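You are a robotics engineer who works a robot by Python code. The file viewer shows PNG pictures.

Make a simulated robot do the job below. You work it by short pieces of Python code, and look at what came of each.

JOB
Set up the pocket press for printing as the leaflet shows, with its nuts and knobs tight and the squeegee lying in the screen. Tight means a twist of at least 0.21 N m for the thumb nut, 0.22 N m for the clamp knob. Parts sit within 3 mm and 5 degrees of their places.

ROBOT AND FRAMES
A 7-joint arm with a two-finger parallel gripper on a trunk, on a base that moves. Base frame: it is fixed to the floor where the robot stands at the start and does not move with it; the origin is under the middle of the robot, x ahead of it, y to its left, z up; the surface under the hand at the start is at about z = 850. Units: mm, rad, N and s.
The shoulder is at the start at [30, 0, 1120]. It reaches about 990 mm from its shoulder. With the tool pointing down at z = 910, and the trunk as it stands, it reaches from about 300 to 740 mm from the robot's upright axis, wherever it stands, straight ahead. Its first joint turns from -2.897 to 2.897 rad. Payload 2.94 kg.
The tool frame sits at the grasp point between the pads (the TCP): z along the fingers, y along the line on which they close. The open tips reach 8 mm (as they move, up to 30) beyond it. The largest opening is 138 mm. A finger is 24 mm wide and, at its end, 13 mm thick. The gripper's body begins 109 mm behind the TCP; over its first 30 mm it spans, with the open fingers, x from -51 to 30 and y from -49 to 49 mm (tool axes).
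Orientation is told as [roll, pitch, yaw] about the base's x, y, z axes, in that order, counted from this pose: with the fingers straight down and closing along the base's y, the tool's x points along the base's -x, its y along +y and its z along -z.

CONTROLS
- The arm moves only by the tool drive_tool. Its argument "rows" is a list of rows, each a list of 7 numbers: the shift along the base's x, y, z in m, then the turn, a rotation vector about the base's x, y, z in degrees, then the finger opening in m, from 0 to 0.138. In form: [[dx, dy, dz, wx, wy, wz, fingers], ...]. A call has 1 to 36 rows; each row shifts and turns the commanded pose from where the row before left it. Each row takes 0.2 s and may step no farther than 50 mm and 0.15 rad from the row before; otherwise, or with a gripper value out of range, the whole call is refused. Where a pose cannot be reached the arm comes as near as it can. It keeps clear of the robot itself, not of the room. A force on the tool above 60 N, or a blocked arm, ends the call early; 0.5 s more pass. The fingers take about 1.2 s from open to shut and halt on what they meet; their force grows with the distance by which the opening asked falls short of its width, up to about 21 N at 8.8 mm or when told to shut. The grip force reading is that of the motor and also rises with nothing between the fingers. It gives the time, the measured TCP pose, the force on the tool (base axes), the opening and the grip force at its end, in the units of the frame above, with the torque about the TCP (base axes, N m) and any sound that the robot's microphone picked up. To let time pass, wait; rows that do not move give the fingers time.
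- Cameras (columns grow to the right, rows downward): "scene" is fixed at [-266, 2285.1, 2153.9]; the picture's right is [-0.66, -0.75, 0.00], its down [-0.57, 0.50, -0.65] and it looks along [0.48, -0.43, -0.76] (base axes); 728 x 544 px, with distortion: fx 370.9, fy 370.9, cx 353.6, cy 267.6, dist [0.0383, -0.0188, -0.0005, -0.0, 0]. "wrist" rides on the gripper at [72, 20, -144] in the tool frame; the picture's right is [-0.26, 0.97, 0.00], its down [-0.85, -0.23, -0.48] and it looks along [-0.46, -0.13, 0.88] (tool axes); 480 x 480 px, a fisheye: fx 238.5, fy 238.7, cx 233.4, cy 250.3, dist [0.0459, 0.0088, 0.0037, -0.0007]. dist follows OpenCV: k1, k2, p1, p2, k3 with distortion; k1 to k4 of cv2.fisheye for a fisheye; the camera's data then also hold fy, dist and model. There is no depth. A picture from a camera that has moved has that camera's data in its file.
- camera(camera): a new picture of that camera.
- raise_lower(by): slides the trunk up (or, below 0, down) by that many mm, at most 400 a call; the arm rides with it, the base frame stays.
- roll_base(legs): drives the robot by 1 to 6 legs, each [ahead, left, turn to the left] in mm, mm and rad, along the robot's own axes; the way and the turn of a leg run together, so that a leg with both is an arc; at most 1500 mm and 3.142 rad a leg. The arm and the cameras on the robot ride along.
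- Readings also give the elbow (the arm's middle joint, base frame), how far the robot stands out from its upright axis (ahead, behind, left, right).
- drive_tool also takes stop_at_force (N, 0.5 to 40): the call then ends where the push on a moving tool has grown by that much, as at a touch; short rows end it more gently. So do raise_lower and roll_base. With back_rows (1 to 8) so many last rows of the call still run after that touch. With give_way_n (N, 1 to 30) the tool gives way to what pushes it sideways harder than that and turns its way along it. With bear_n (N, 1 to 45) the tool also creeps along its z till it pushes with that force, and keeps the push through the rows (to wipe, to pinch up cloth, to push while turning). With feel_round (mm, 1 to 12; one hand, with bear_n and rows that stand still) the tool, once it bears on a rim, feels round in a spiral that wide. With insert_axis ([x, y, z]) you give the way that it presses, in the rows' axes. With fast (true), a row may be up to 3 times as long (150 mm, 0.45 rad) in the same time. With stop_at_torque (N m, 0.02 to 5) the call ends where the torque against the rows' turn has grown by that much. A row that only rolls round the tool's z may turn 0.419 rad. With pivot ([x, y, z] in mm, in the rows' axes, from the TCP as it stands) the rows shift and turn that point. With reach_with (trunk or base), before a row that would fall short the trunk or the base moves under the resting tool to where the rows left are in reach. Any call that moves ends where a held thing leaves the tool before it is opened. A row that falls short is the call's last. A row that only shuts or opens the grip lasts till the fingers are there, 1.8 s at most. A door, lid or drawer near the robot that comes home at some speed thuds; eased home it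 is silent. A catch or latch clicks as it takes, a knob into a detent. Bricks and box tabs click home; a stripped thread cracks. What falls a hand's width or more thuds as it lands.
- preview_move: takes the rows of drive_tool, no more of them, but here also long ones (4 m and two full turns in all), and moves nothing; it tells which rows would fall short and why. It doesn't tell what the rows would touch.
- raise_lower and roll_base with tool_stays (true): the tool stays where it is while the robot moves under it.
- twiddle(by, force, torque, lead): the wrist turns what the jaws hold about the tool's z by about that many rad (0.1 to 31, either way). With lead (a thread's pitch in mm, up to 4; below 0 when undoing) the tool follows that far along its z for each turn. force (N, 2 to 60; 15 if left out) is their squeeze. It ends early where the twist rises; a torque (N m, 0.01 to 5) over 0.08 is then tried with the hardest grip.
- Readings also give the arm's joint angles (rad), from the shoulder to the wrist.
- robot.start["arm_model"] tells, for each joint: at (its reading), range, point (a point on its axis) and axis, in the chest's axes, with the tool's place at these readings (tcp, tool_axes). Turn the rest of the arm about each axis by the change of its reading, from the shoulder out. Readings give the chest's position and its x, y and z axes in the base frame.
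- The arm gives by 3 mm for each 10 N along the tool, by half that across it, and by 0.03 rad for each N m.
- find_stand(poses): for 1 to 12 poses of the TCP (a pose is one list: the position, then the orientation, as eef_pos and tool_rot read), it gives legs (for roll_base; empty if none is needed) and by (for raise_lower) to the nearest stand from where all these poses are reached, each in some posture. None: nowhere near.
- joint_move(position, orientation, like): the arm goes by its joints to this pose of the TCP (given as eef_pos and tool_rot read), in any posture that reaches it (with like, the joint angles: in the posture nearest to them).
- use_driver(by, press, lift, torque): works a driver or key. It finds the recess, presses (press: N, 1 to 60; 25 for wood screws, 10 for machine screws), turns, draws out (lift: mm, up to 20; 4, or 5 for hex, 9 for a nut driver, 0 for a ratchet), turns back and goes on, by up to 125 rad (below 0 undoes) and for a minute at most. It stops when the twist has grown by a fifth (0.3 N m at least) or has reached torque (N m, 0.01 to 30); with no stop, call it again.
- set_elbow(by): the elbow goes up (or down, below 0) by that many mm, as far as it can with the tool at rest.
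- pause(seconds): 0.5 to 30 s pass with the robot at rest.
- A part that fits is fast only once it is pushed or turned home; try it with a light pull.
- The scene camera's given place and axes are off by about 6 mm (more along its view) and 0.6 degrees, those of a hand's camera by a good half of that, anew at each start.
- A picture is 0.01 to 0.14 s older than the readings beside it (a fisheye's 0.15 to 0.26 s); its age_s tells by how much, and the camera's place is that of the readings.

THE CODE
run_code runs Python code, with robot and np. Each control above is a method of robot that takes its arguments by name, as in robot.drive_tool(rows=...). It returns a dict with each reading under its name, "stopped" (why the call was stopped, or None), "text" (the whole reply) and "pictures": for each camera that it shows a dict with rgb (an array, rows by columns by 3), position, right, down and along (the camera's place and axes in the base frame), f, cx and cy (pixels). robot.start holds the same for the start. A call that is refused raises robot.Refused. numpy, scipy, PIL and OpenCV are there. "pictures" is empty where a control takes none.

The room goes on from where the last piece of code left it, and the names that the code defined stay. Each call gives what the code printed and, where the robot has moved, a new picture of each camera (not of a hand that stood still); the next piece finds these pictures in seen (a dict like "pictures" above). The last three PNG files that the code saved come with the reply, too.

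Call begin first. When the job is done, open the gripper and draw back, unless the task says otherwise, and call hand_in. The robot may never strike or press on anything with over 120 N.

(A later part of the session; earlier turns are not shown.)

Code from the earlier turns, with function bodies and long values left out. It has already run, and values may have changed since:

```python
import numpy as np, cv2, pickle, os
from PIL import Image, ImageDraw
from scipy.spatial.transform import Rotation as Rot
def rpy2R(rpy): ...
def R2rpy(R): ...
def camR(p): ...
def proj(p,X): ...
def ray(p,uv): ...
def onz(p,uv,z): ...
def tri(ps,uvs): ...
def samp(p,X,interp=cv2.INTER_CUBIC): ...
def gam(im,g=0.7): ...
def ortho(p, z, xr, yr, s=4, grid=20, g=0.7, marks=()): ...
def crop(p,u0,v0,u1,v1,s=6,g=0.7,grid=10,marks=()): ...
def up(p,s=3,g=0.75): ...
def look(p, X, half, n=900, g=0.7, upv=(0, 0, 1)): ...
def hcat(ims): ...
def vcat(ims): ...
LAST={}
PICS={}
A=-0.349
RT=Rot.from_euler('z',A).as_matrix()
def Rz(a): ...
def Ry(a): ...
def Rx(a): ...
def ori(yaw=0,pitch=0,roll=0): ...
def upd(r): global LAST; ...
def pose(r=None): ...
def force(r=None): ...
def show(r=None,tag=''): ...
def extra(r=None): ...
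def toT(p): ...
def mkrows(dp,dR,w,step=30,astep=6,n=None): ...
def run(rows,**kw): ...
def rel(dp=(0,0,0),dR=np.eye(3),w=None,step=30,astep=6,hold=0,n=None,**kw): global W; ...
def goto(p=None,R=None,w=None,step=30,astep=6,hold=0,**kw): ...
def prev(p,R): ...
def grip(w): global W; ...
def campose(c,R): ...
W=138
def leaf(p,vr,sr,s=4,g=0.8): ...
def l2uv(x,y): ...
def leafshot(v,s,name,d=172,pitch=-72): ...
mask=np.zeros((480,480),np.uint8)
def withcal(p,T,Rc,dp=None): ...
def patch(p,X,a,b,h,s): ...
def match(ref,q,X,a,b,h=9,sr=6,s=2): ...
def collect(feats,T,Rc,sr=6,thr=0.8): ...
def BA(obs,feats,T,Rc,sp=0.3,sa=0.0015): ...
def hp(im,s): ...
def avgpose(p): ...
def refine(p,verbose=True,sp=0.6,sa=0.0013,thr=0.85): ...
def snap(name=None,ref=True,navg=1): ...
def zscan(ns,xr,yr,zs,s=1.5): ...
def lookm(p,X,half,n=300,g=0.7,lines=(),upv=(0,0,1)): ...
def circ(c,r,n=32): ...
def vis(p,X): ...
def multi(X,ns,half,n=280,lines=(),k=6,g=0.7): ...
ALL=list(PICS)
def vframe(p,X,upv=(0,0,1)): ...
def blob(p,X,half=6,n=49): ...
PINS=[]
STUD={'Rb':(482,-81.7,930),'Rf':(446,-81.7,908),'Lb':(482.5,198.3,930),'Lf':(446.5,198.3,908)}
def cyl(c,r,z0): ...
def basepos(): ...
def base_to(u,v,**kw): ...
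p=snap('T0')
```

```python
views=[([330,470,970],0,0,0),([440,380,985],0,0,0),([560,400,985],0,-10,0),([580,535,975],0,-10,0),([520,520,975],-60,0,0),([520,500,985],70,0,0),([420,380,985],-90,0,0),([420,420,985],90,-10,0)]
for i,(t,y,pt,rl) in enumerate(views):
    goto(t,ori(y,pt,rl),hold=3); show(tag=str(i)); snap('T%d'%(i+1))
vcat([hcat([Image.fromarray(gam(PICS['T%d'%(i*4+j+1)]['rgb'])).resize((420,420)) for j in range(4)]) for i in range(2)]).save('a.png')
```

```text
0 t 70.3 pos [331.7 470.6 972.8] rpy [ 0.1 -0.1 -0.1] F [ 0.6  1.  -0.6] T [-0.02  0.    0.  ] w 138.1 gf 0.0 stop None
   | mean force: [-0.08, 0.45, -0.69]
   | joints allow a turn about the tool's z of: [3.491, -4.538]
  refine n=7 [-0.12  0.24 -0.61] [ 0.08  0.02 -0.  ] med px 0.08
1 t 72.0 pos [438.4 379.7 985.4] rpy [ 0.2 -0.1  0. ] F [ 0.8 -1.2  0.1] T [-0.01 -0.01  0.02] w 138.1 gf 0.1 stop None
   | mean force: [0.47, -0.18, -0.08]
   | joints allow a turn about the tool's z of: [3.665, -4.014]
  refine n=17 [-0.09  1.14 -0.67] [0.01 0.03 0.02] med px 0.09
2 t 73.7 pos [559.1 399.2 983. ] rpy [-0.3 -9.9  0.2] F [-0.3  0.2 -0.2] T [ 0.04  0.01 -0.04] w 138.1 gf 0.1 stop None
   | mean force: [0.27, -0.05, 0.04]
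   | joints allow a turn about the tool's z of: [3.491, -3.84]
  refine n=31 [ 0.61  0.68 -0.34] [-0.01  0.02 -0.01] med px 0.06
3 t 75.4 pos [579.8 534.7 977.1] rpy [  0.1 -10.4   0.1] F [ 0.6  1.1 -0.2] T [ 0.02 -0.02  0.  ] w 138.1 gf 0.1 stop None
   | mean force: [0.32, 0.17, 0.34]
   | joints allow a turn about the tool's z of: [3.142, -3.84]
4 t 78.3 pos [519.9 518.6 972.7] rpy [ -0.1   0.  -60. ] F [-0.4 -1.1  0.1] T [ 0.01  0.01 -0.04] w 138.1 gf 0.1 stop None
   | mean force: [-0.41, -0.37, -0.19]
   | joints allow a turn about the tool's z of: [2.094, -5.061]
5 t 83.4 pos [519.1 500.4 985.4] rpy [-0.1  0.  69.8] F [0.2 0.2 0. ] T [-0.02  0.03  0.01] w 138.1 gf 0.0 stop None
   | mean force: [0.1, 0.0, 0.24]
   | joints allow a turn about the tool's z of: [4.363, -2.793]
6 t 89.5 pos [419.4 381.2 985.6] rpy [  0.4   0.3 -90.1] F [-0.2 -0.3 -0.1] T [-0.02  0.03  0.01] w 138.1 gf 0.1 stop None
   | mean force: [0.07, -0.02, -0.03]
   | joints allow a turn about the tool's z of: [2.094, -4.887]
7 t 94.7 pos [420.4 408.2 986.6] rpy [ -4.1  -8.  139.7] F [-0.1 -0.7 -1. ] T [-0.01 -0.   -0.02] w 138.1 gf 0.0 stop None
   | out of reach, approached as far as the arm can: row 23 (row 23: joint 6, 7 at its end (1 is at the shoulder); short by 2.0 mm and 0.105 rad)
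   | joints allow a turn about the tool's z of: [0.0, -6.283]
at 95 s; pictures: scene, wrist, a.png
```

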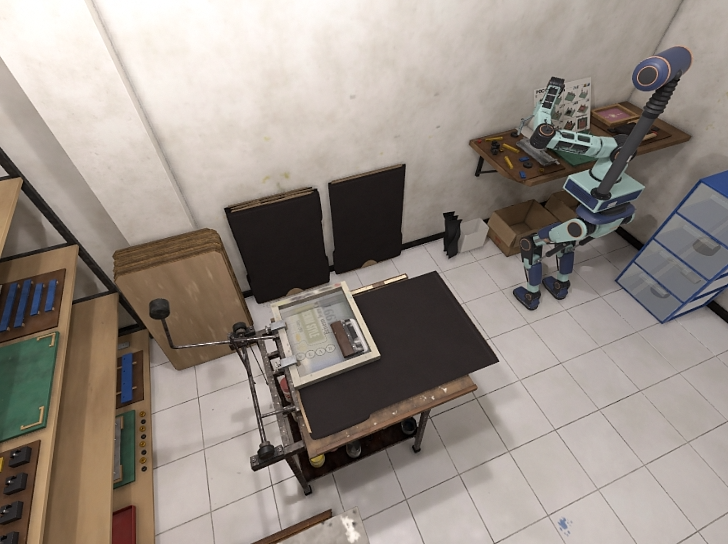

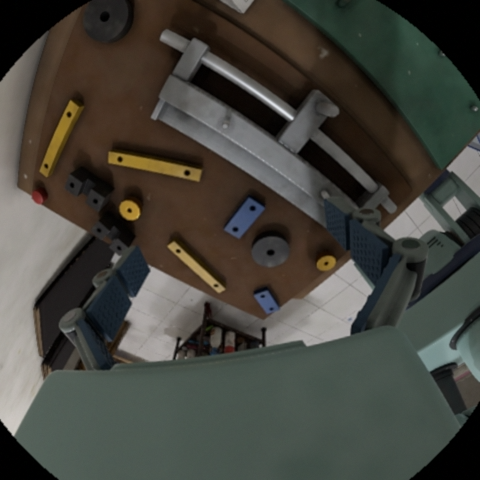

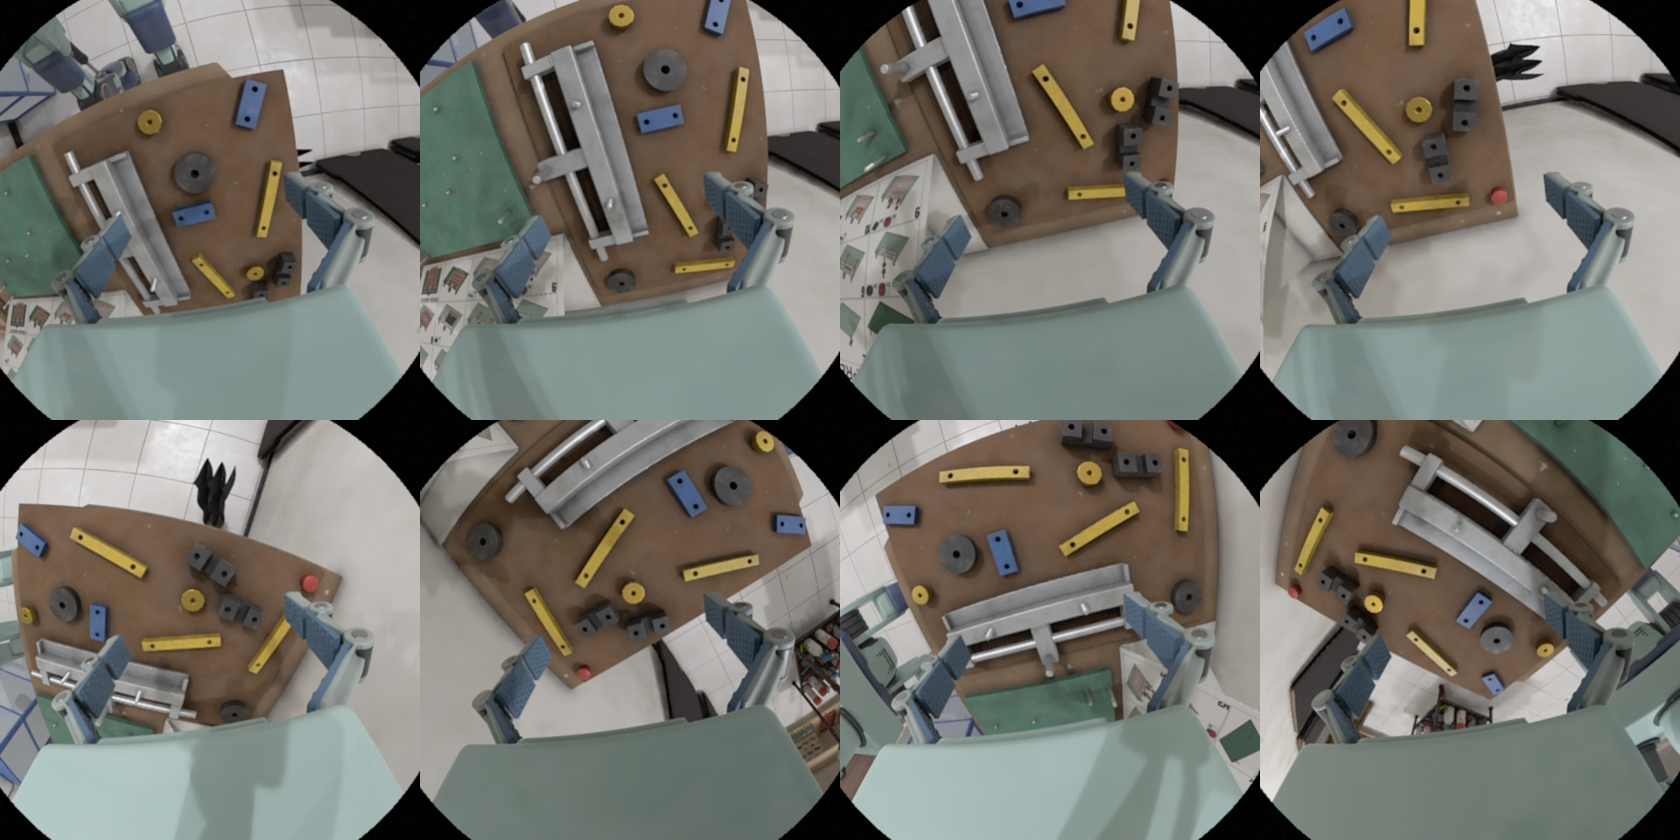

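```python
print(LAST['text']); print(RT.T@np.array(LAST['elbow']))
sc=robot.camera(camera='scene')['pictures']['scene']
crop(sc,460,30,720,260,s=5,grid=0).save('a.png')
prev([420,408,1060],pose()[1])
```

```text
time: 94.7
eef_pos: [534.6, 239.8, 986.6]
tool_rot: [-0.071, -0.14, 2.09]
wrist_force: [-0.3, -0.6, -1.0]
ft_torque: [-0.01, 0.0, -0.02]
gripper_width: 138.1
gripper_force: 0.0
joint angles: [-1.061, 1.517, -1.895, 1.89, 1.464, 2.009, 3.011]
elbow: [385.9, 496.7, 1152.3]
out of reach, approached as far as the arm can: row 23 (row 23: joint 6, 7 at its end (1 is at the shoulder); short by 2.0 mm and 0.105 rad)
joints allow a turn about the tool's z of: [0.0, -6.283]
trunk travel left (down, up): [-340.0, 114.0]
robot x, y, heading: [65.5, 298.6, -0.351]
stands out: [532.0, 283.0, 366.0, 283.0]
chest position: [65.5, 296.7, 1118.9]
chest axes: [[0.9404, -0.34, 0.0], [0.34, 0.9404, 0.0], [0.0, 0.0, 1.0]]
[ 192.79  598.72 1152.3 ]
would fall short: row 2 (row 2: joint 6, 7 at its end (1 is at the shoulder); short by 37.0 mm and 0.0 rad; another posture of the arm reaches the last pose; with reach_with the robot looks for a place from which the rows are in reach)
at 95 s; pictures: scene, wrist, a.png
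```

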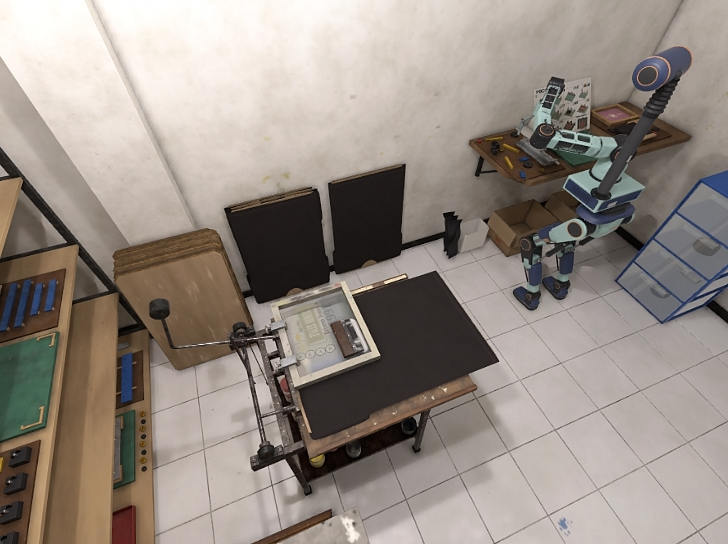

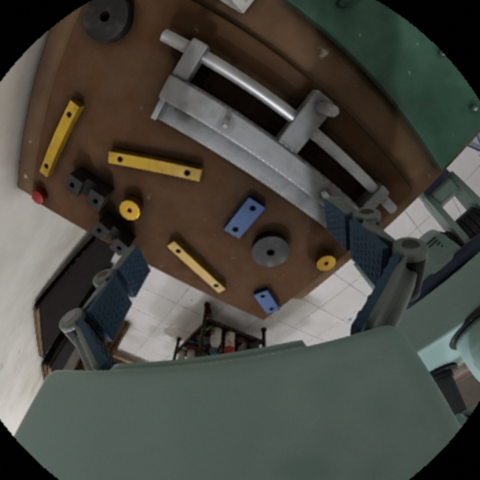

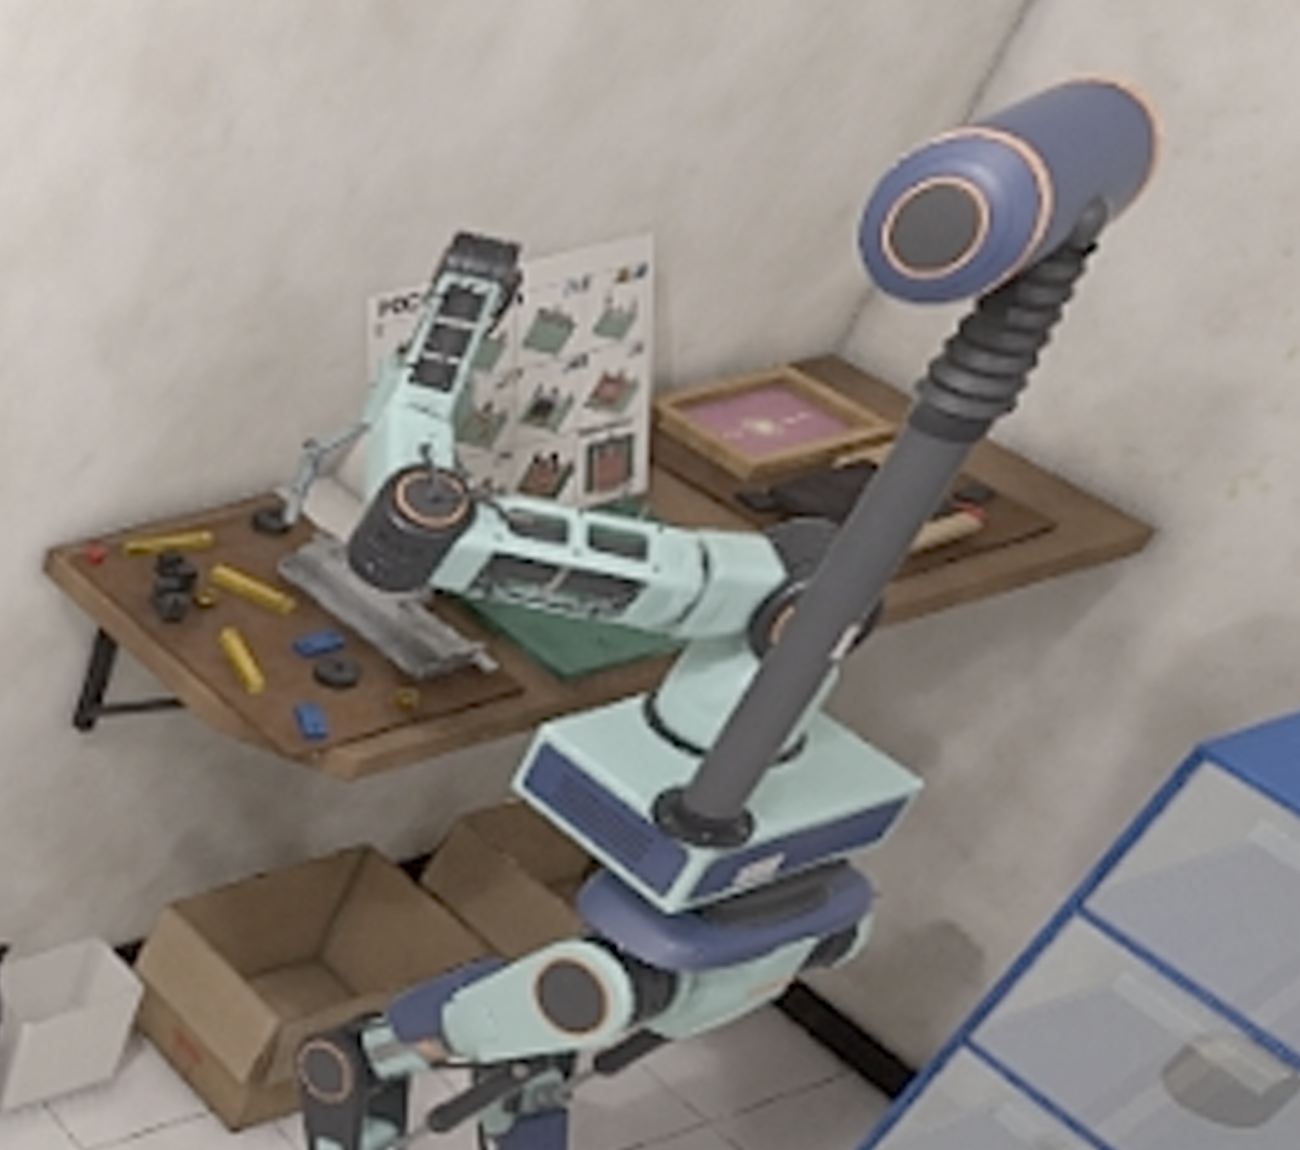

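```python
p0,Ra=pose()
rel((0,0,0),ori(-170)@Ra.T); show()
rel((0,0,20),Rz(80)); show(); print(LAST['joint angles'])
rel((0,0,20),Rz(90)); show(); print(LAST['joint angles'])
upd(robot.set_elbow(by=300)); show(); print(LAST['joint angles'],LAST['elbow'])
def goto(p=None,R=None,w=None,step=30,astep=6,hold=0,**kw):
    global W
    if w is not None: W=w
    p0,Ra=pose()
    p=p0 if p is None else np.array([a if b is None else b for a,b in zip(p0,p)],float)
    e0=R2rpy(Ra); e1=e0 if R is None else R2rpy(R)
    n=int(max(1,np.ceil(np.linalg.norm(p-p0)/step),np.ceil(np.degrees(np.linalg.norm(e1-e0))/astep)))
    rows=[]
    for i in range(n):
        dR=rpy2R(e0+(e1-e0)*(i+1)/n)@rpy2R(e0+(e1-e0)*i/n).T
        rows+=mkrows((p-p0)/n,dR,W,n=1)
    return run(rows+[[0,0,0,0,0,0,W/1000]]*hold,**kw)
```

```text
t 97.0 pos [420.1 408.3 985.5] rpy [  -0.3    0.  -170.2] F [0.3 1.1 0.2] T [0.04 0.03 0.02] w 138.1 gf 0.1 stop None
   | joints allow a turn about the tool's z of: [0.698, -5.934]
 t 100.3 pos [ 420.   408.2 1006. ] rpy [  0.1  -0.3 -90. ] F [ 0.4  0.5 -0.6] T [ 0.03 -0.01  0.01] w 138.1 gf 0.1 stop None
   | joints allow a turn about the tool's z of: [2.094, -4.538]
[-1.257, 1.087, -1.651, 1.894, 1.084, 1.489, 0.937]
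 t 103.8 pos [ 420.9  409.1 1024.5] rpy [ 0.1 -0.1  0.2] F [0.  0.5 0.9] T [0.01 0.01 0.01] w 138.1 gf 0.0 stop None
   | joints allow a turn about the tool's z of: [3.665, -2.967]
[-1.264, 0.773, -1.457, 1.873, 0.812, 1.278, -0.447]
 t 106.1 pos [ 420.8  409.  1024.2] rpy [-0.1 -0.2  0.1] F [-0.4  0.1  0.1] T [-0.   -0.05  0.01] w 138.1 gf 0.0 stop None
   | out of reach, approached as far as the arm can: row 1
[-0.396, 0.274, -0.176, 1.873, 0.054, 0.998, 0.197] [221.7, 285.5, 1457.1]
at 106 s; pictures: scene, wrist
```

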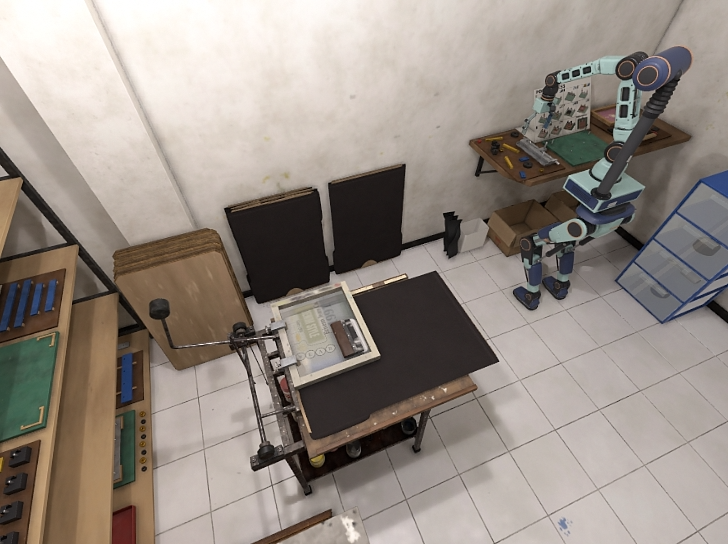

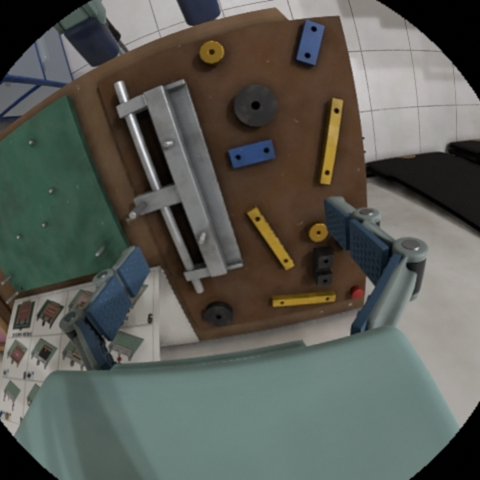

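```python
TN=['T%d'%i for i in range(9)]
zs=np.arange(846,864,1.)
print(zs); print(zscan(TN[:8],(410,455),(440,520),zs))
vcat([multi([575,513,872],TN,45,n=420,k=4),multi([525,560,872],TN,45,n=420,k=4),multi([640,572,865],TN,30,n=420,k=4)]).save('a.png')
```

```text
[846. 847. 848. 849. 850. 851. 852. 853. 854. 855. 856. 857. 858. 859. 860. 861. 862. 863.]
[0.29 0.32 0.35 0.38 0.42 0.45 0.48 0.51 0.55 0.58 0.62 0.66 0.71 0.75 0.8  0.84 0.88 0.89]
at 106 s; pictures: a.png
```

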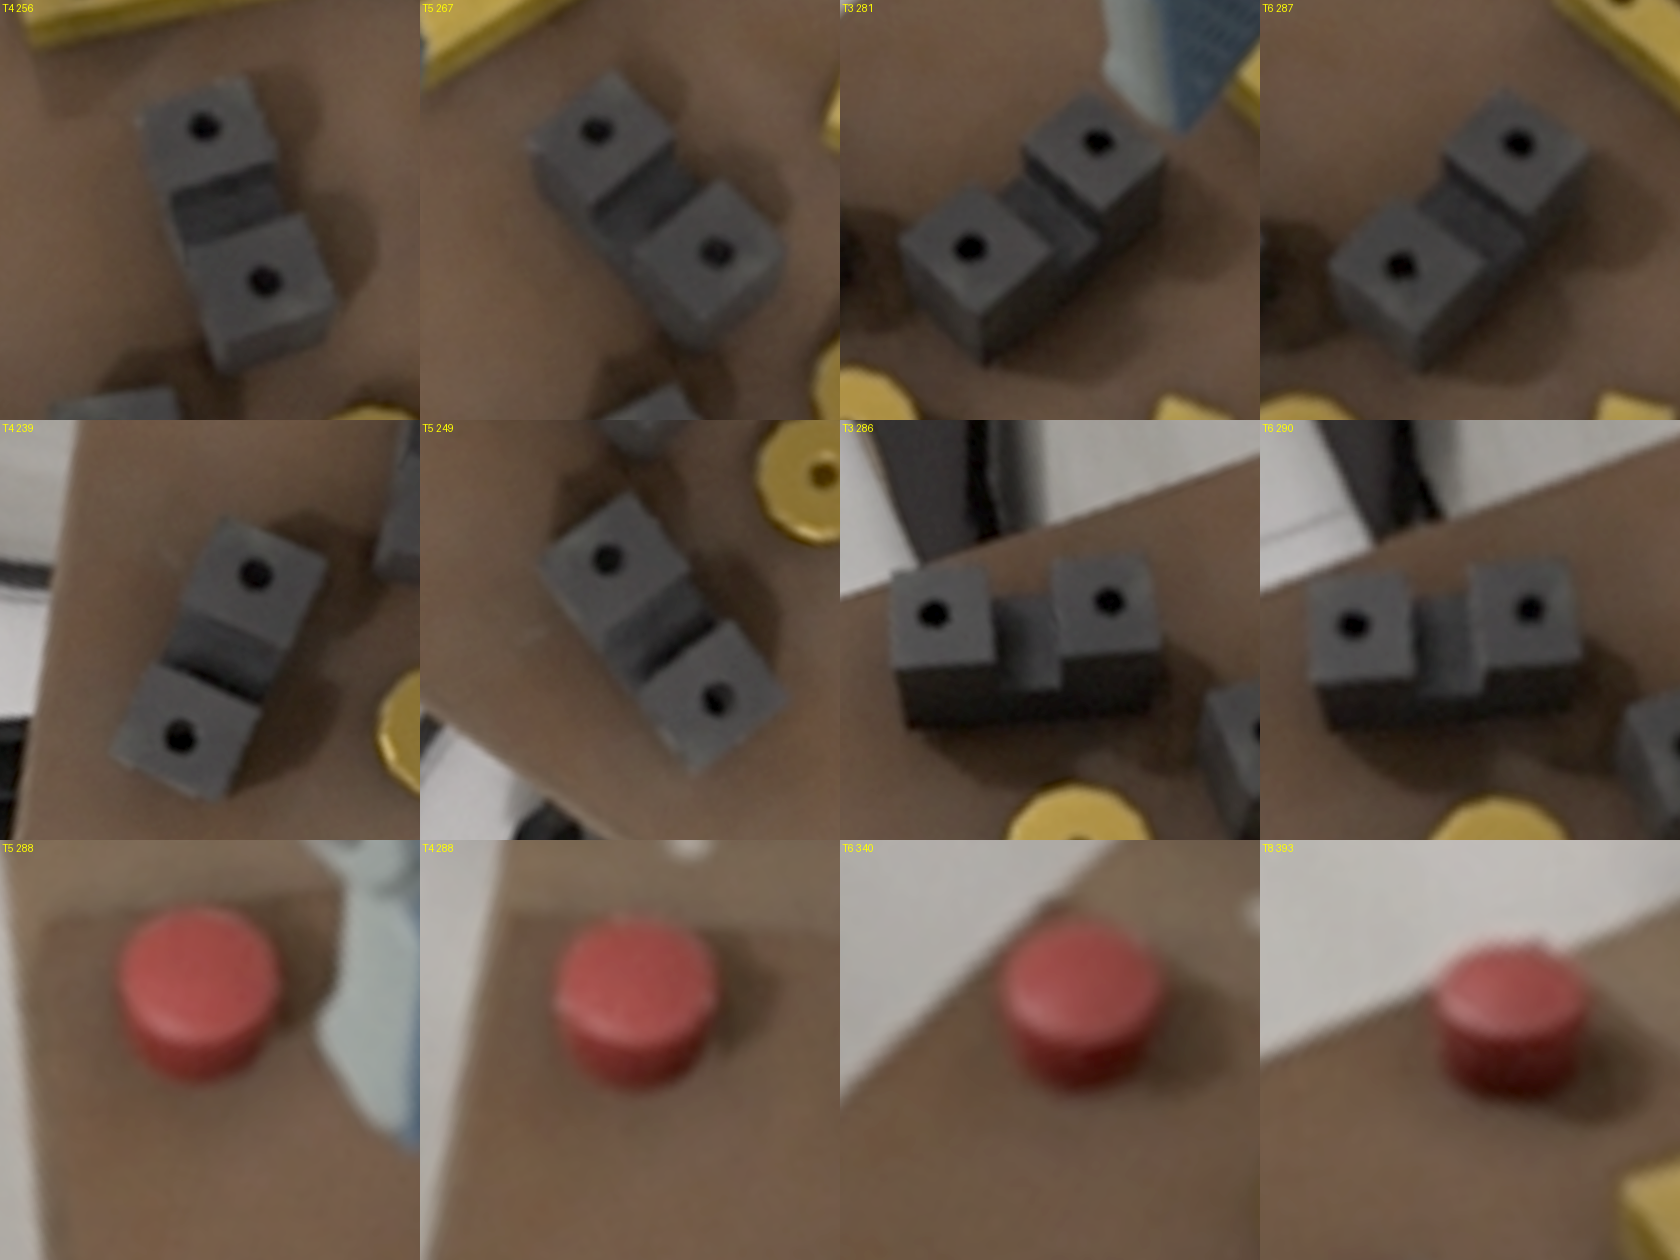

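```python
def dblob(p,X,half=5.5,n=45,ch=None):
    # dark blob centroid, sampled on the level plane through X
    t=np.linspace(-half,half,n); U,V=np.meshgrid(t,t); X=np.asarray(X,float).copy()
    for it in range(4):
        P=X+np.stack([U,V,0*U],-1); im=samp(p,P).astype(float); im=im.mean(-1) if ch is None else im[...,ch]
        rr=np.hypot(U,V); bg=np.median(im[(rr>half*.8)&(rr<half)]); mn=im[rr<half].min()
        w=np.clip((bg-0.3*(bg-mn))-im,0,0.4*(bg-mn))*(rr<half)
        if w.sum()==0: break
        X[:2]+=[(w*U).sum()/w.sum(),(w*V).sum()/w.sum()]
    return proj(p,X)
def hole(X,ns,half=5.5,maxd=420):
    X=np.array(X,float)
    for it in range(3):
        m=[k for k in ns if all(vis(PICS[k],X+d) for d in [(6,6,0),(-6,6,0),(6,-6,0),(-6,-6,0)]) and np.linalg.norm(PICS[k]['position']-X)<maxd]
        uv=[dblob(PICS[k],X,half) for k in m]
        X,e=tri([PICS[k] for k in m],uv)
        while max(e)>0.9 and len(m)>3:
            j=int(np.argmax(e)); m.pop(j); uv.pop(j); X,e=tri([PICS[k] for k in m],uv)
    return X,e
p=PICS['T0']
def fromT0(px,py,z): return onz(p,proj(p,[720-py/2.5,650-px/2.5,858]),z)
G={'blkA1':(333,268,882),'blkA2':(325,366,882),'blkB1':(215,409,882),'nutA':(342,501,868),'nutB':(552,1173,868),'barA1':(325,166,864),'barA2':(529,205,864),'barB1':(481,413,864),'barB2':(550,609,864),
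'barC1':(283,717,864),'barC2':(217,914,864),'capA1':(469,833,862),'capA2':(561,833,862),'capB1':(273,1102,862),'capB2':(231,1185,862),'discA':(469,977,868),'discB':(818,196,868)}
H={}
for k,v in G.items():
    H[k],e=hole(fromT0(*v),TN,half=7.5 if 'disc' in k else 5.5); print(k,H[k],np.round(e,1))
H['blkB2'],e=hole(H['blkB1']+(-34,10,0),TN); print(H['blkB2'],e)
for k in ['blkA','blkB','barA','barB','barC','capA','capB']:
    d=H[k+'1']-H[k+'2']; print(k,(H[k+'1']+H[k+'2'])/2,np.linalg.norm(d),np.degrees(np.arctan2(d[1],d[0])))
zs=np.arange(846,862,1.); print(zs); print(zscan(TN,(410,440),(410,510),zs)); print(zscan(TN,(260,290),(455,520),zs))
```

```text
blkA1 [586.92 509.45 887.6 ] [0.6 0.6 0.3 0.6 0.1]
blkA2 [550.99 513.25 887.83] [0.6 0.3 0.6 0.7 0.3 0.5 0.2]
blkB1 [535.24 553.12 887.11] [0.7 0.4 0.2 0.8 0.4 0.1]
nutA [508.98 509.36 875.7 ] [0.8 0.3 0.4 0.6 0.7 0.4 0.6 0.2]
nutB [253.76 429.03 876.08] [0.5 0.5 0.8 0.5 0.3]
barA1 [639.69 515.82 872.31] [0.4 0.5 0.7 0.2]
barA2 [624.74 438.07 871.94] [0.8 0.4 0.6 0.7 0.6 0.3 0.4]
barB1 [544.9  456.48 871.63] [0.7 0.2 0.7 0.4 0.6 0.8 0.6 0.4 0.4]
barB2 [469.72 429.76 871.73] [0.7 0.2 0.6 0.8 0.4 0.9 0.6 0.6 0.4]
barC1 [428.42 532.53 871.61] [0.5 0.8 0.9 0.7 0.6 0.4 0.8 0.1]
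barC2 [352.52 557.65 872.04] [0.8 0.3 0.7 0.5 0.5 0.2]
capA1 [384.23 461.   869.72] [0.8 0.2 0.4 0.9 0.5 0.6 0.3]
capA2 [384.49 424.93 869.94] [0.2 0.6 0.8 0.3 0.7 0.3]
capB1 [280.27 536.65 870.19] [0.7 0.4 0.3 0.8 0.5 0.4 0.1]
capB2 [248.26 552.85 870.2 ] [0.7 0.5 0.7 0.4 0.4 0.2]
discA [328.19 461.   874.03] [0.8 0.3 0.4 0.8 0.5 0.5 0.2]
discB [625.69 327.99 874.81] [0.5 0.4 0.5 0.8 0.1]
[500.91 563.66 887.49] [0.72, 0.24, 0.71, 0.64, 0.22]
blkA [568.96 511.35 887.72] 36.134835048316035 -6.031592750205139
blkB [518.08 558.39 887.3 ] 35.9107669525521 -17.075800953719053
barA [632.22 476.94 872.13] 79.17077138126518 79.11044149578375
barB [507.31 443.12 871.68] 79.78813837238644 19.564439113582885
barC [390.47 545.09 871.82] 79.95145864407729 -18.31114379167647
capA [384.36 442.97 869.83] 36.07874339999848 90.40242641215228
capB [264.26 544.75 870.19] 35.872335382268915 -26.85059474704861
[846. 847. 848. 849. 850. 851. 852. 853. 854. 855. 856. 857. 858. 859. 860. 861.]
[0.29 0.32 0.35 0.38 0.4  0.43 0.46 0.49 0.53 0.57 0.62 0.67 0.71 0.74 0.75 0.74]
[0.13 0.14 0.16 0.18 0.2  0.24 0.29 0.36 0.44 0.53 0.62 0.71 0.79 0.84 0.88 0.88]
at 106 s; pictures: none, as the robot has not moved
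```

```python
lib3=r'''
def sync():
    global CP,CR
    CP,CR=pose()
def run(rows,**kw):
    global CP,CR
    r=None
    for i in range(0,len(rows),36):
        part=rows[i:i+36]
        r=upd(robot.drive_tool(rows=part,**kw))
        if r['stopped'] or 'out of reach' in r['text'] or any(k in kw for k in('bear_n','give_way_n','pivot')):
            sync()
            if r['stopped'] or 'out of reach' in r['text']: break
        else:
            for q in part:
                CP=CP+RT.T@np.array(q[:3])*1000; CR=Rot.from_rotvec(RT.T@np.array(q[3:6]),degrees=True).as_matrix()@CR
    return r
def goto(p=None,R=None,w=None,step=30,astep=6,hold=0,**kw):
    global W
    if w is not None: W=w
    p0,Ra=CP,CR
    p=p0 if p is None else np.array([a if b is None else b for a,b in zip(p0,p)],float)
    e0=R2rpy(Ra); e1=e0 if R is None else R2rpy(R)
    n=int(max(1,np.ceil(np.linalg.norm(p-p0)/step),np.ceil(np.degrees(np.linalg.norm(e1-e0))/astep)))
    rows=[]
    for i in range(n):
        dR=rpy2R(e0+(e1-e0)*(i+1)/n)@rpy2R(e0+(e1-e0)*i/n).T
        rows+=mkrows((p-p0)/n,dR,W,n=1)
    return run(rows+[[0,0,0,0,0,0,W/1000]]*hold,**kw)
def dev(p):
    return p['tcp']-CP, Rot.from_matrix(p['R']@CR.T).as_rotvec(degrees=True)
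'''
open('lib3.py','w').write(lib3); exec(lib3)
sync()
for i,t in enumerate([(440,200,1020),(465,198,985),(465,198,970),(465,198,960),(440,100,985),(464,-82,985),(464,-82,965),(400,-20,985),(464,-82,965),(400,60,985)]):
    goto(t,ori(0),hold=2); p=snap('S%d'%i); print(t,'read',pose()[0]-CP,'vis',*dev(p))
print(LAST['joint angles'])
```

```text
refine n=28 [ 0.56 -0.19 -0.57] [ 0.14 -0.03 -0.03] med px 0.05
(440, 200, 1020) read [0.31 0.13 2.3 ] vis [0.73 0.26 2.32] [ 0.24 -0.1   0.07]
  refine n=26 [ 0.09  0.23 -0.28] [ 0.05 -0.01 -0.05] med px 0.06
(465, 198, 985) read [ 0.51  0.13 -0.  ] vis [ 0.11 -0.08  0.34] [-0.01  0.08 -0.43]
  refine n=25 [0.45 0.65 0.1 ] [-0.01 -0.03 -0.  ] med px 0.05
(465, 198, 970) read [-0.68 -2.43  0.1 ] vis [-0.9  -1.4   0.82] [-0.03 -0.01 -0.42]
  refine n=24 [ 0.95  0.36 -0.2 ] [ 0.02 -0.04  0.01] med px 0.05
(465, 198, 960) read [-1.15 -1.43  2.3 ] vis [-0.81 -1.46  1.96] [-0.03 -0.   -0.4 ]
  refine n=29 [0.86 0.16 0.51] [ 0.13 -0.07 -0.06] med px 0.05
(440, 100, 985) read [-0.64 -1.09 -1.5 ] vis [-1.2  -1.42 -0.55] [ 0.16 -0.07 -0.42]
  refine n=33 [ 0.51 -0.68 -0.85] [0.22 0.02 0.01] med px 0.05
(464, -82, 985) read [-1.22 -1.59  1.2 ] vis [-1.44 -2.47  0.61] [ 0.27  0.05 -0.36]
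  refine n=30 [ 0.2   0.04 -1.93] [ 0.03  0.01 -0.01] med px 0.04
(464, -82, 965) read [-0.5  -1.22  1.7 ] vis [-0.68 -1.32 -0.09] [-0.01  0.06 -0.4 ]
  refine n=25 [ 0.32 -0.12 -1.1 ] [-0.12  0.03  0.01] med px 0.06
(400, -20, 985) read [-1.56  0.05  1.7 ] vis [-1.12 -0.36  0.81] [-0.17  0.03 -0.43]
  refine n=30 [ 0.21 -0.19 -1.23] [ 0.12  0.08 -0.01] med px 0.04
(464, -82, 965) read [ 0.06 -1.01  0.8 ] vis [-0.52 -1.15 -0.28] [ 0.12  0.16 -0.41]
  refine n=23 [-0.77  1.43  0.26] [-0.08 -0.01  0.18] med px 0.07
(400, 60, 985) read [-1.   -5.15 -1.8 ] vis [-2.55 -3.35 -1.6 ] [-0.2  -0.09 -0.29]
[0.29, 0.424, -0.316, 1.806, 0.157, 0.934, -0.663]
at 119 s; pictures: scene, wrist
```

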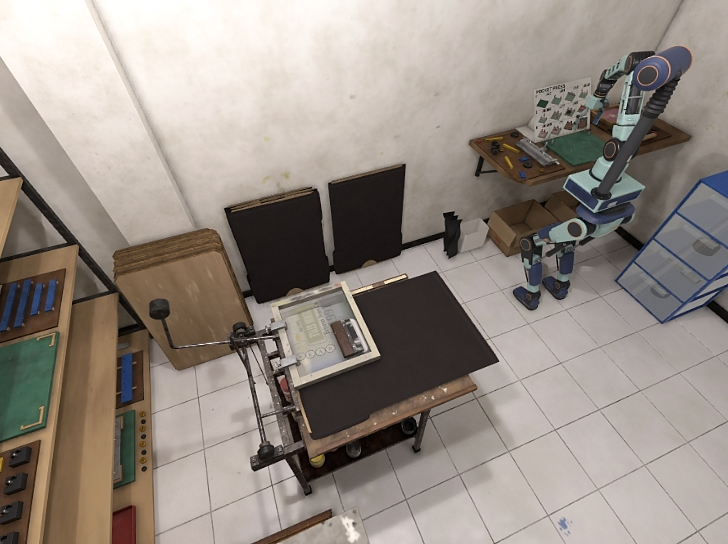

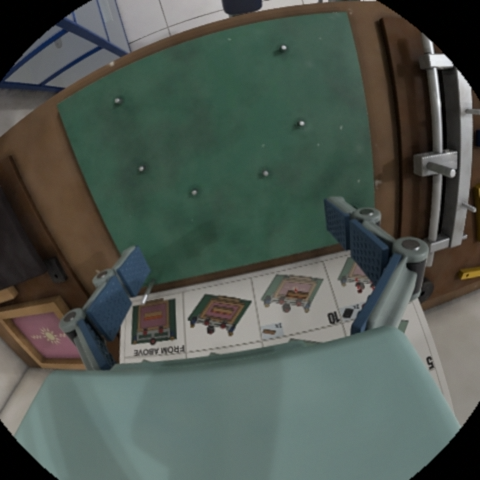

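```python
goto((465,198,965),ori(0),hold=2)
def rep(tag):
    p=snap(ref=False); q=refine(p,verbose=False,sp=2,sa=0.004); print(tag,LAST['time'],'read',pose()[0]-CP,'avg',p['tcp']-CP,'vis',*dev(q),'chest',RT.T@np.array(LAST['chest position'])); return q
rep('arr'); rep('again')
for i in range(3): rel(hold=1); rep('zero')
for i in range(2): upd(robot.pause(seconds=1.5)); rep('pause')
for d in [(1,0,0),(1,0,0),(-1,0,0),(0,1,0),(0,1,0),(0,-1,0),(0,0,-3),(0,0,-3)]:
    rel(d,hold=1); rep(str(d))
```

```text
arr 120.5 read [ 0.14  2.02 -1.1 ] avg [-1.08  2.16 -0.27] vis [-1.34  2.11 -0.78] [-0.11 -0.12 -0.44] chest [ -38.97  300.38 1118.7 ]
again 120.5 read [ 0.14  2.02 -1.1 ] avg [-1.08  2.16 -0.27] vis [-1.34  2.11 -0.78] [-0.1  -0.12 -0.44] chest [ -38.97  300.38 1118.7 ]
zero 121.0 read [-0.01  1.86 -1.1 ] avg [-1.25  1.98 -0.32] vis [-1.09  2.71 -1.18] [-0.04 -0.17 -0.41] chest [ -39.06  300.35 1118.7 ]
zero 121.5 read [ 0.02  1.76 -1.  ] avg [-1.21  1.88 -0.22] vis [-1.13  2.6  -1.11] [-0.03 -0.17 -0.41] chest [ -39.06  300.35 1118.7 ]
zero 122.0 read [-0.01  1.86 -1.  ] avg [-1.24  1.98 -0.22] vis [-1.16  2.61 -1.08] [-0.03 -0.17 -0.4 ] chest [ -39.06  300.35 1118.7 ]
pause 123.5 read [-0.01  1.86 -1.1 ] avg [-1.24  1.98 -0.27] vis [-1.15  2.63 -1.12] [-0.03 -0.19 -0.41] chest [ -39.06  300.35 1118.7 ]
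pause 125.0 read [ 0.02  1.76 -1.  ] avg [-1.23  1.93 -0.22] vis [-1.14  2.6  -1.09] [-0.03 -0.17 -0.41] chest [ -39.06  300.35 1118.7 ]
(1, 0, 0) 125.6 read [-0.23  0.01 -0.7 ] avg [-0.83  0.47  0.04] vis [-1.28  2.22 -1.04] [-0.01 -0.12 -0.39] chest [ -39.16  300.31 1118.7 ]
(1, 0, 0) 126.1 read [-1.14  0.04 -0.6 ] avg [-1.71  0.49  0.15] vis [-2.06  1.07  0.08] [-0.03 -0.12 -0.41] chest [ -39.06  300.35 1118.7 ]
(-1, 0, 0) 126.6 read [-0.14  0.04 -0.6 ] avg [-0.72  0.49  0.15] vis [-1.01  1.15  0.08] [-0.04 -0.1  -0.41] chest [ -39.06  300.35 1118.7 ]
(0, 1, 0) 127.1 read [-0.14 -0.96 -0.6 ] avg [-0.72 -0.51  0.1 ] vis [-0.98  0.14  0.08] [-0.04 -0.08 -0.41] chest [ -39.06  300.35 1118.7 ]
(0, 1, 0) 127.6 read [-0.29 -0.95  0.9 ] avg [-1.62 -1.08  0.71] vis [-0.88 -0.03  0.86] [-0.01 -0.2  -0.41] chest [ -39.06  300.35 1118.7 ]
(0, -1, 0) 128.1 read [-2.04 -1.01  0.8 ] avg [-1.13 -1.13  1.54] vis [-0.77  1.08  1.06] [-0.03 -0.19 -0.39] chest [ -39.03  300.26 1118.7 ]
(0, 0, -3) 128.6 read [-1.71 -0.14 -0.  ] avg [-1.88 -0.65  1.3 ] vis [-1.08  0.04  3.26] [-0.04 -0.15 -0.41] chest [ -39.06  300.35 1118.7 ]
(0, 0, -3) 129.1 read [-0.1  -2.22  0.9 ] avg [-0.55 -1.65  1.27] vis [-1.41  0.23  2.18] [-0.04 -0.1  -0.4 ] chest [ -38.93  300.29 1118.7 ]
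at 129 s; pictures: scene, wrist
```

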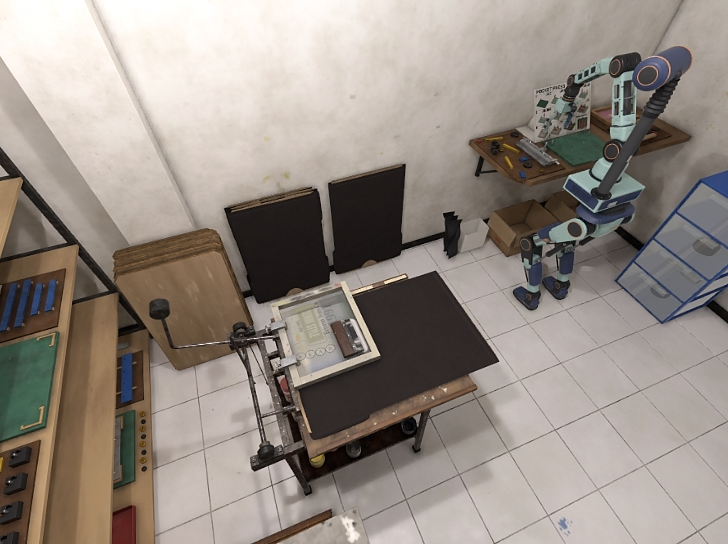

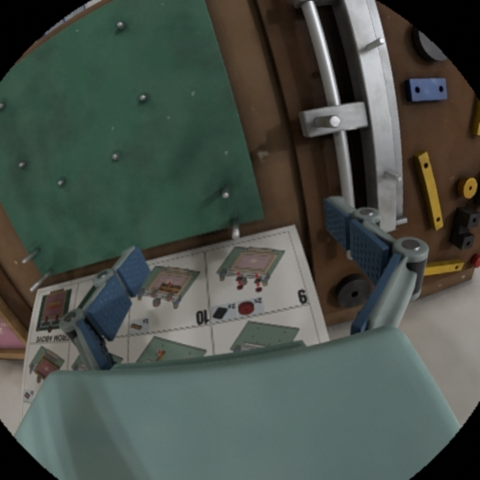

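```python
goto((425,60,925),ori(0),w=27,hold=4); show(); p=snap('F27')
res=[]
for w in (27,55):
    goto((None,None,905),w=w,hold=2)
    r=rel((0,0,-22),step=2,stop_at_force=3); show(); p=snap('Ft%d'%w); print(p['tcp']); 
    upd(robot.pause(seconds=0.6)); show()
    goto((None,None,915))
up(PICS['F27'],2).save('a.png')
```

```text
t 131.0 pos [423.9  60.4 926.3] rpy [ 0.1  0.3 -0.3] F [ 0.4 -0.4 -0.1] T [0.01 0.   0.01] w 27.2 gf 0.1 stop None
   | mean force: [0.31, -0.11, 0.31]
   | joints allow a turn about the tool's z of: [4.363, -3.316]
 t 133.7 pos [423.7  59.7 895.6] rpy [ 0.1  0.2 -0.3] F [-0.1  1.1  0.1] T [-0.02  0.02  0.01] w 27.0 gf 0.0 stop stopped in row 7: the force on the tool changed by as much as was asked; the commanded pose now lies on the row's line, as far along as the tool got
   | joints allow a turn about the tool's z of: [4.363, -3.316]
   | stopped in row 7: the force on the tool changed by as much as was asked; the commanded pose now lies on the row's line, as far along as the tool got
[423.97  58.92 895.83]
 t 134.3 pos [423.8  59.7 895.6] rpy [ 0.   0.3 -0.3] F [-1.3  0.9  0.2] T [0.03 0.01 0.02] w 27.4 gf 0.0 stop None
   | mean force: [0.04, 0.39, -0.05]
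 t 137.6 pos [424.4  59.5 894.5] rpy [ 0.   0.2 -0.3] F [-0.1 -0.3  0.7] T [-0.04 -0.    0.02] w 55.4 gf 0.1 stop stopped in row 7: the force on the tool changed by as much as was asked; the commanded pose now lies on the row's line, as far along as the tool got
   | joints allow a turn about the tool's z of: [4.363, -3.316]
   | stopped in row 7: the force on the tool changed by as much as was asked; the commanded pose now lies on the row's line, as far along as the tool got
[424.12  58.86 895.2 ]
 t 138.2 pos [424.4  59.5 894.5] rpy [ 0.   0.2 -0.3] F [ 0.3  0.1 -0.3] T [-0.02  0.    0.01] w 55.4 gf 0.0 stop None
   | mean force: [0.52, 0.34, 0.2]
at 139 s; pictures: scene, wrist, a.png
```

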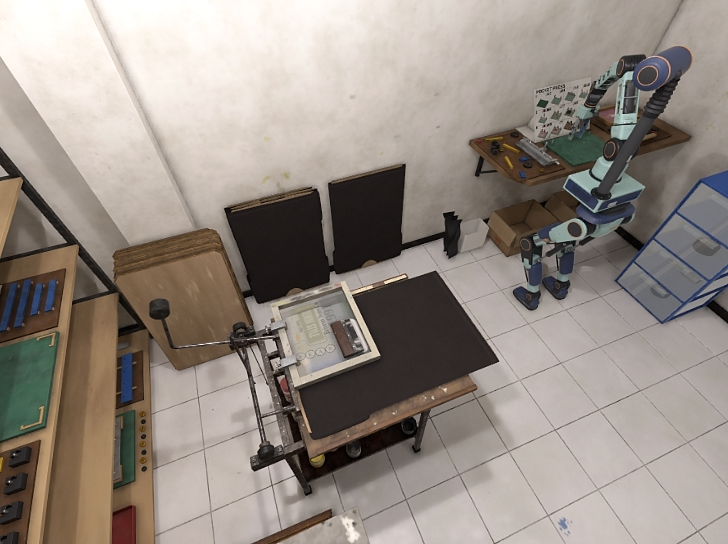

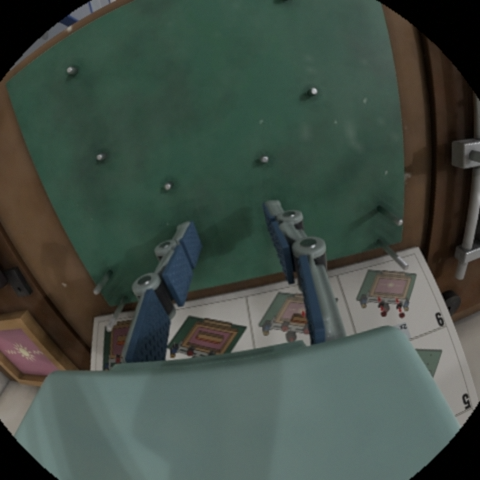

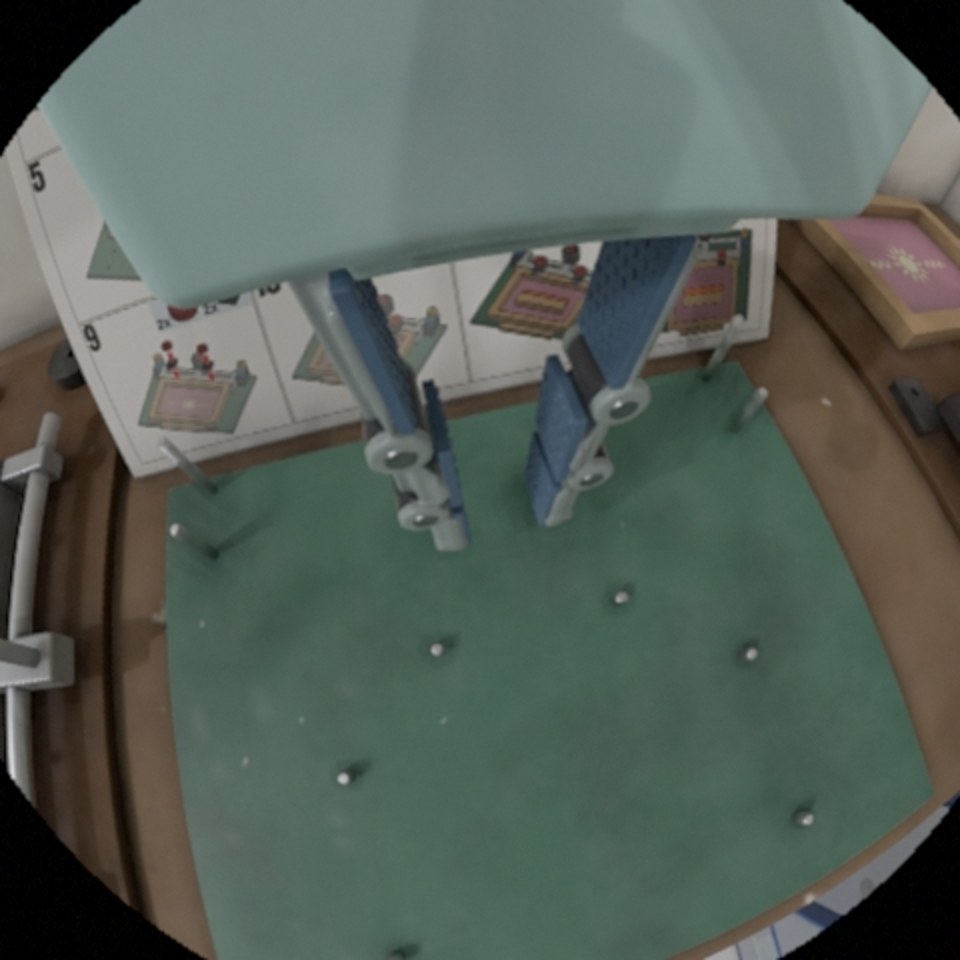

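```python
maskW=mask.copy()
maskB=np.zeros((480,480),np.uint8); cv2.circle(maskB,(233,250),268,1,-1)
cv2.fillPoly(maskB,[np.array([(0,480),(0,420),(45,366),(120,360),(345,335),(405,322),(480,420),(480,480)])],0); maskB[:3]=0;maskB[:,:3]=0;maskB[:,-3:]=0
ZP=865.8
GOOD=['C%d'%i for i in range(14) if i!=11]+['S%d'%i for i in range(10)]
s=2; us=np.arange(215,500,1/s); vs=np.arange(-120,237,1/s); U,V=np.meshgrid(us,vs,indexing='ij'); X=np.stack([U,V,np.full_like(U,ZP)],-1)
st=[]
for n in GOOD:
    uv=proj(PICS[n],X).astype(np.float32)
    im=hp(cv2.remap(PICS[n]['rgb'].astype(np.float32),uv[...,0],uv[...,1],cv2.INTER_CUBIC),2)
    m=cv2.erode(cv2.remap(maskW,uv[...,0],uv[...,1],cv2.INTER_NEAREST),np.ones((25,25)))>0
    im[~m]=np.nan; st.append(im)
TEX=np.nan_to_num(np.nanmedian(st,0)).astype(np.float32)
Image.fromarray(np.clip(128+TEX[::-1,::-1]*1500,0,255).astype(np.uint8)).resize((1428,1140)).save('a.png')
STUD={'Rb':(482.2,-82.3,919),'Rf':(446,-82,903),'Lb':(483.8,197.7,919),'Lf':(447.6,197.9,903)}
ALL=[n for n in PICS if n[0] in 'CSL']
vcat([multi(np.array(STUD[k])-(0,0,4),ALL,10,lines=[circ(np.array(STUD[k])-(0,0,d),3) for d in (1.5,10)]) for k in STUD]).save('b.png')
```

```text
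at 139 s; pictures: a.png, b.png
```

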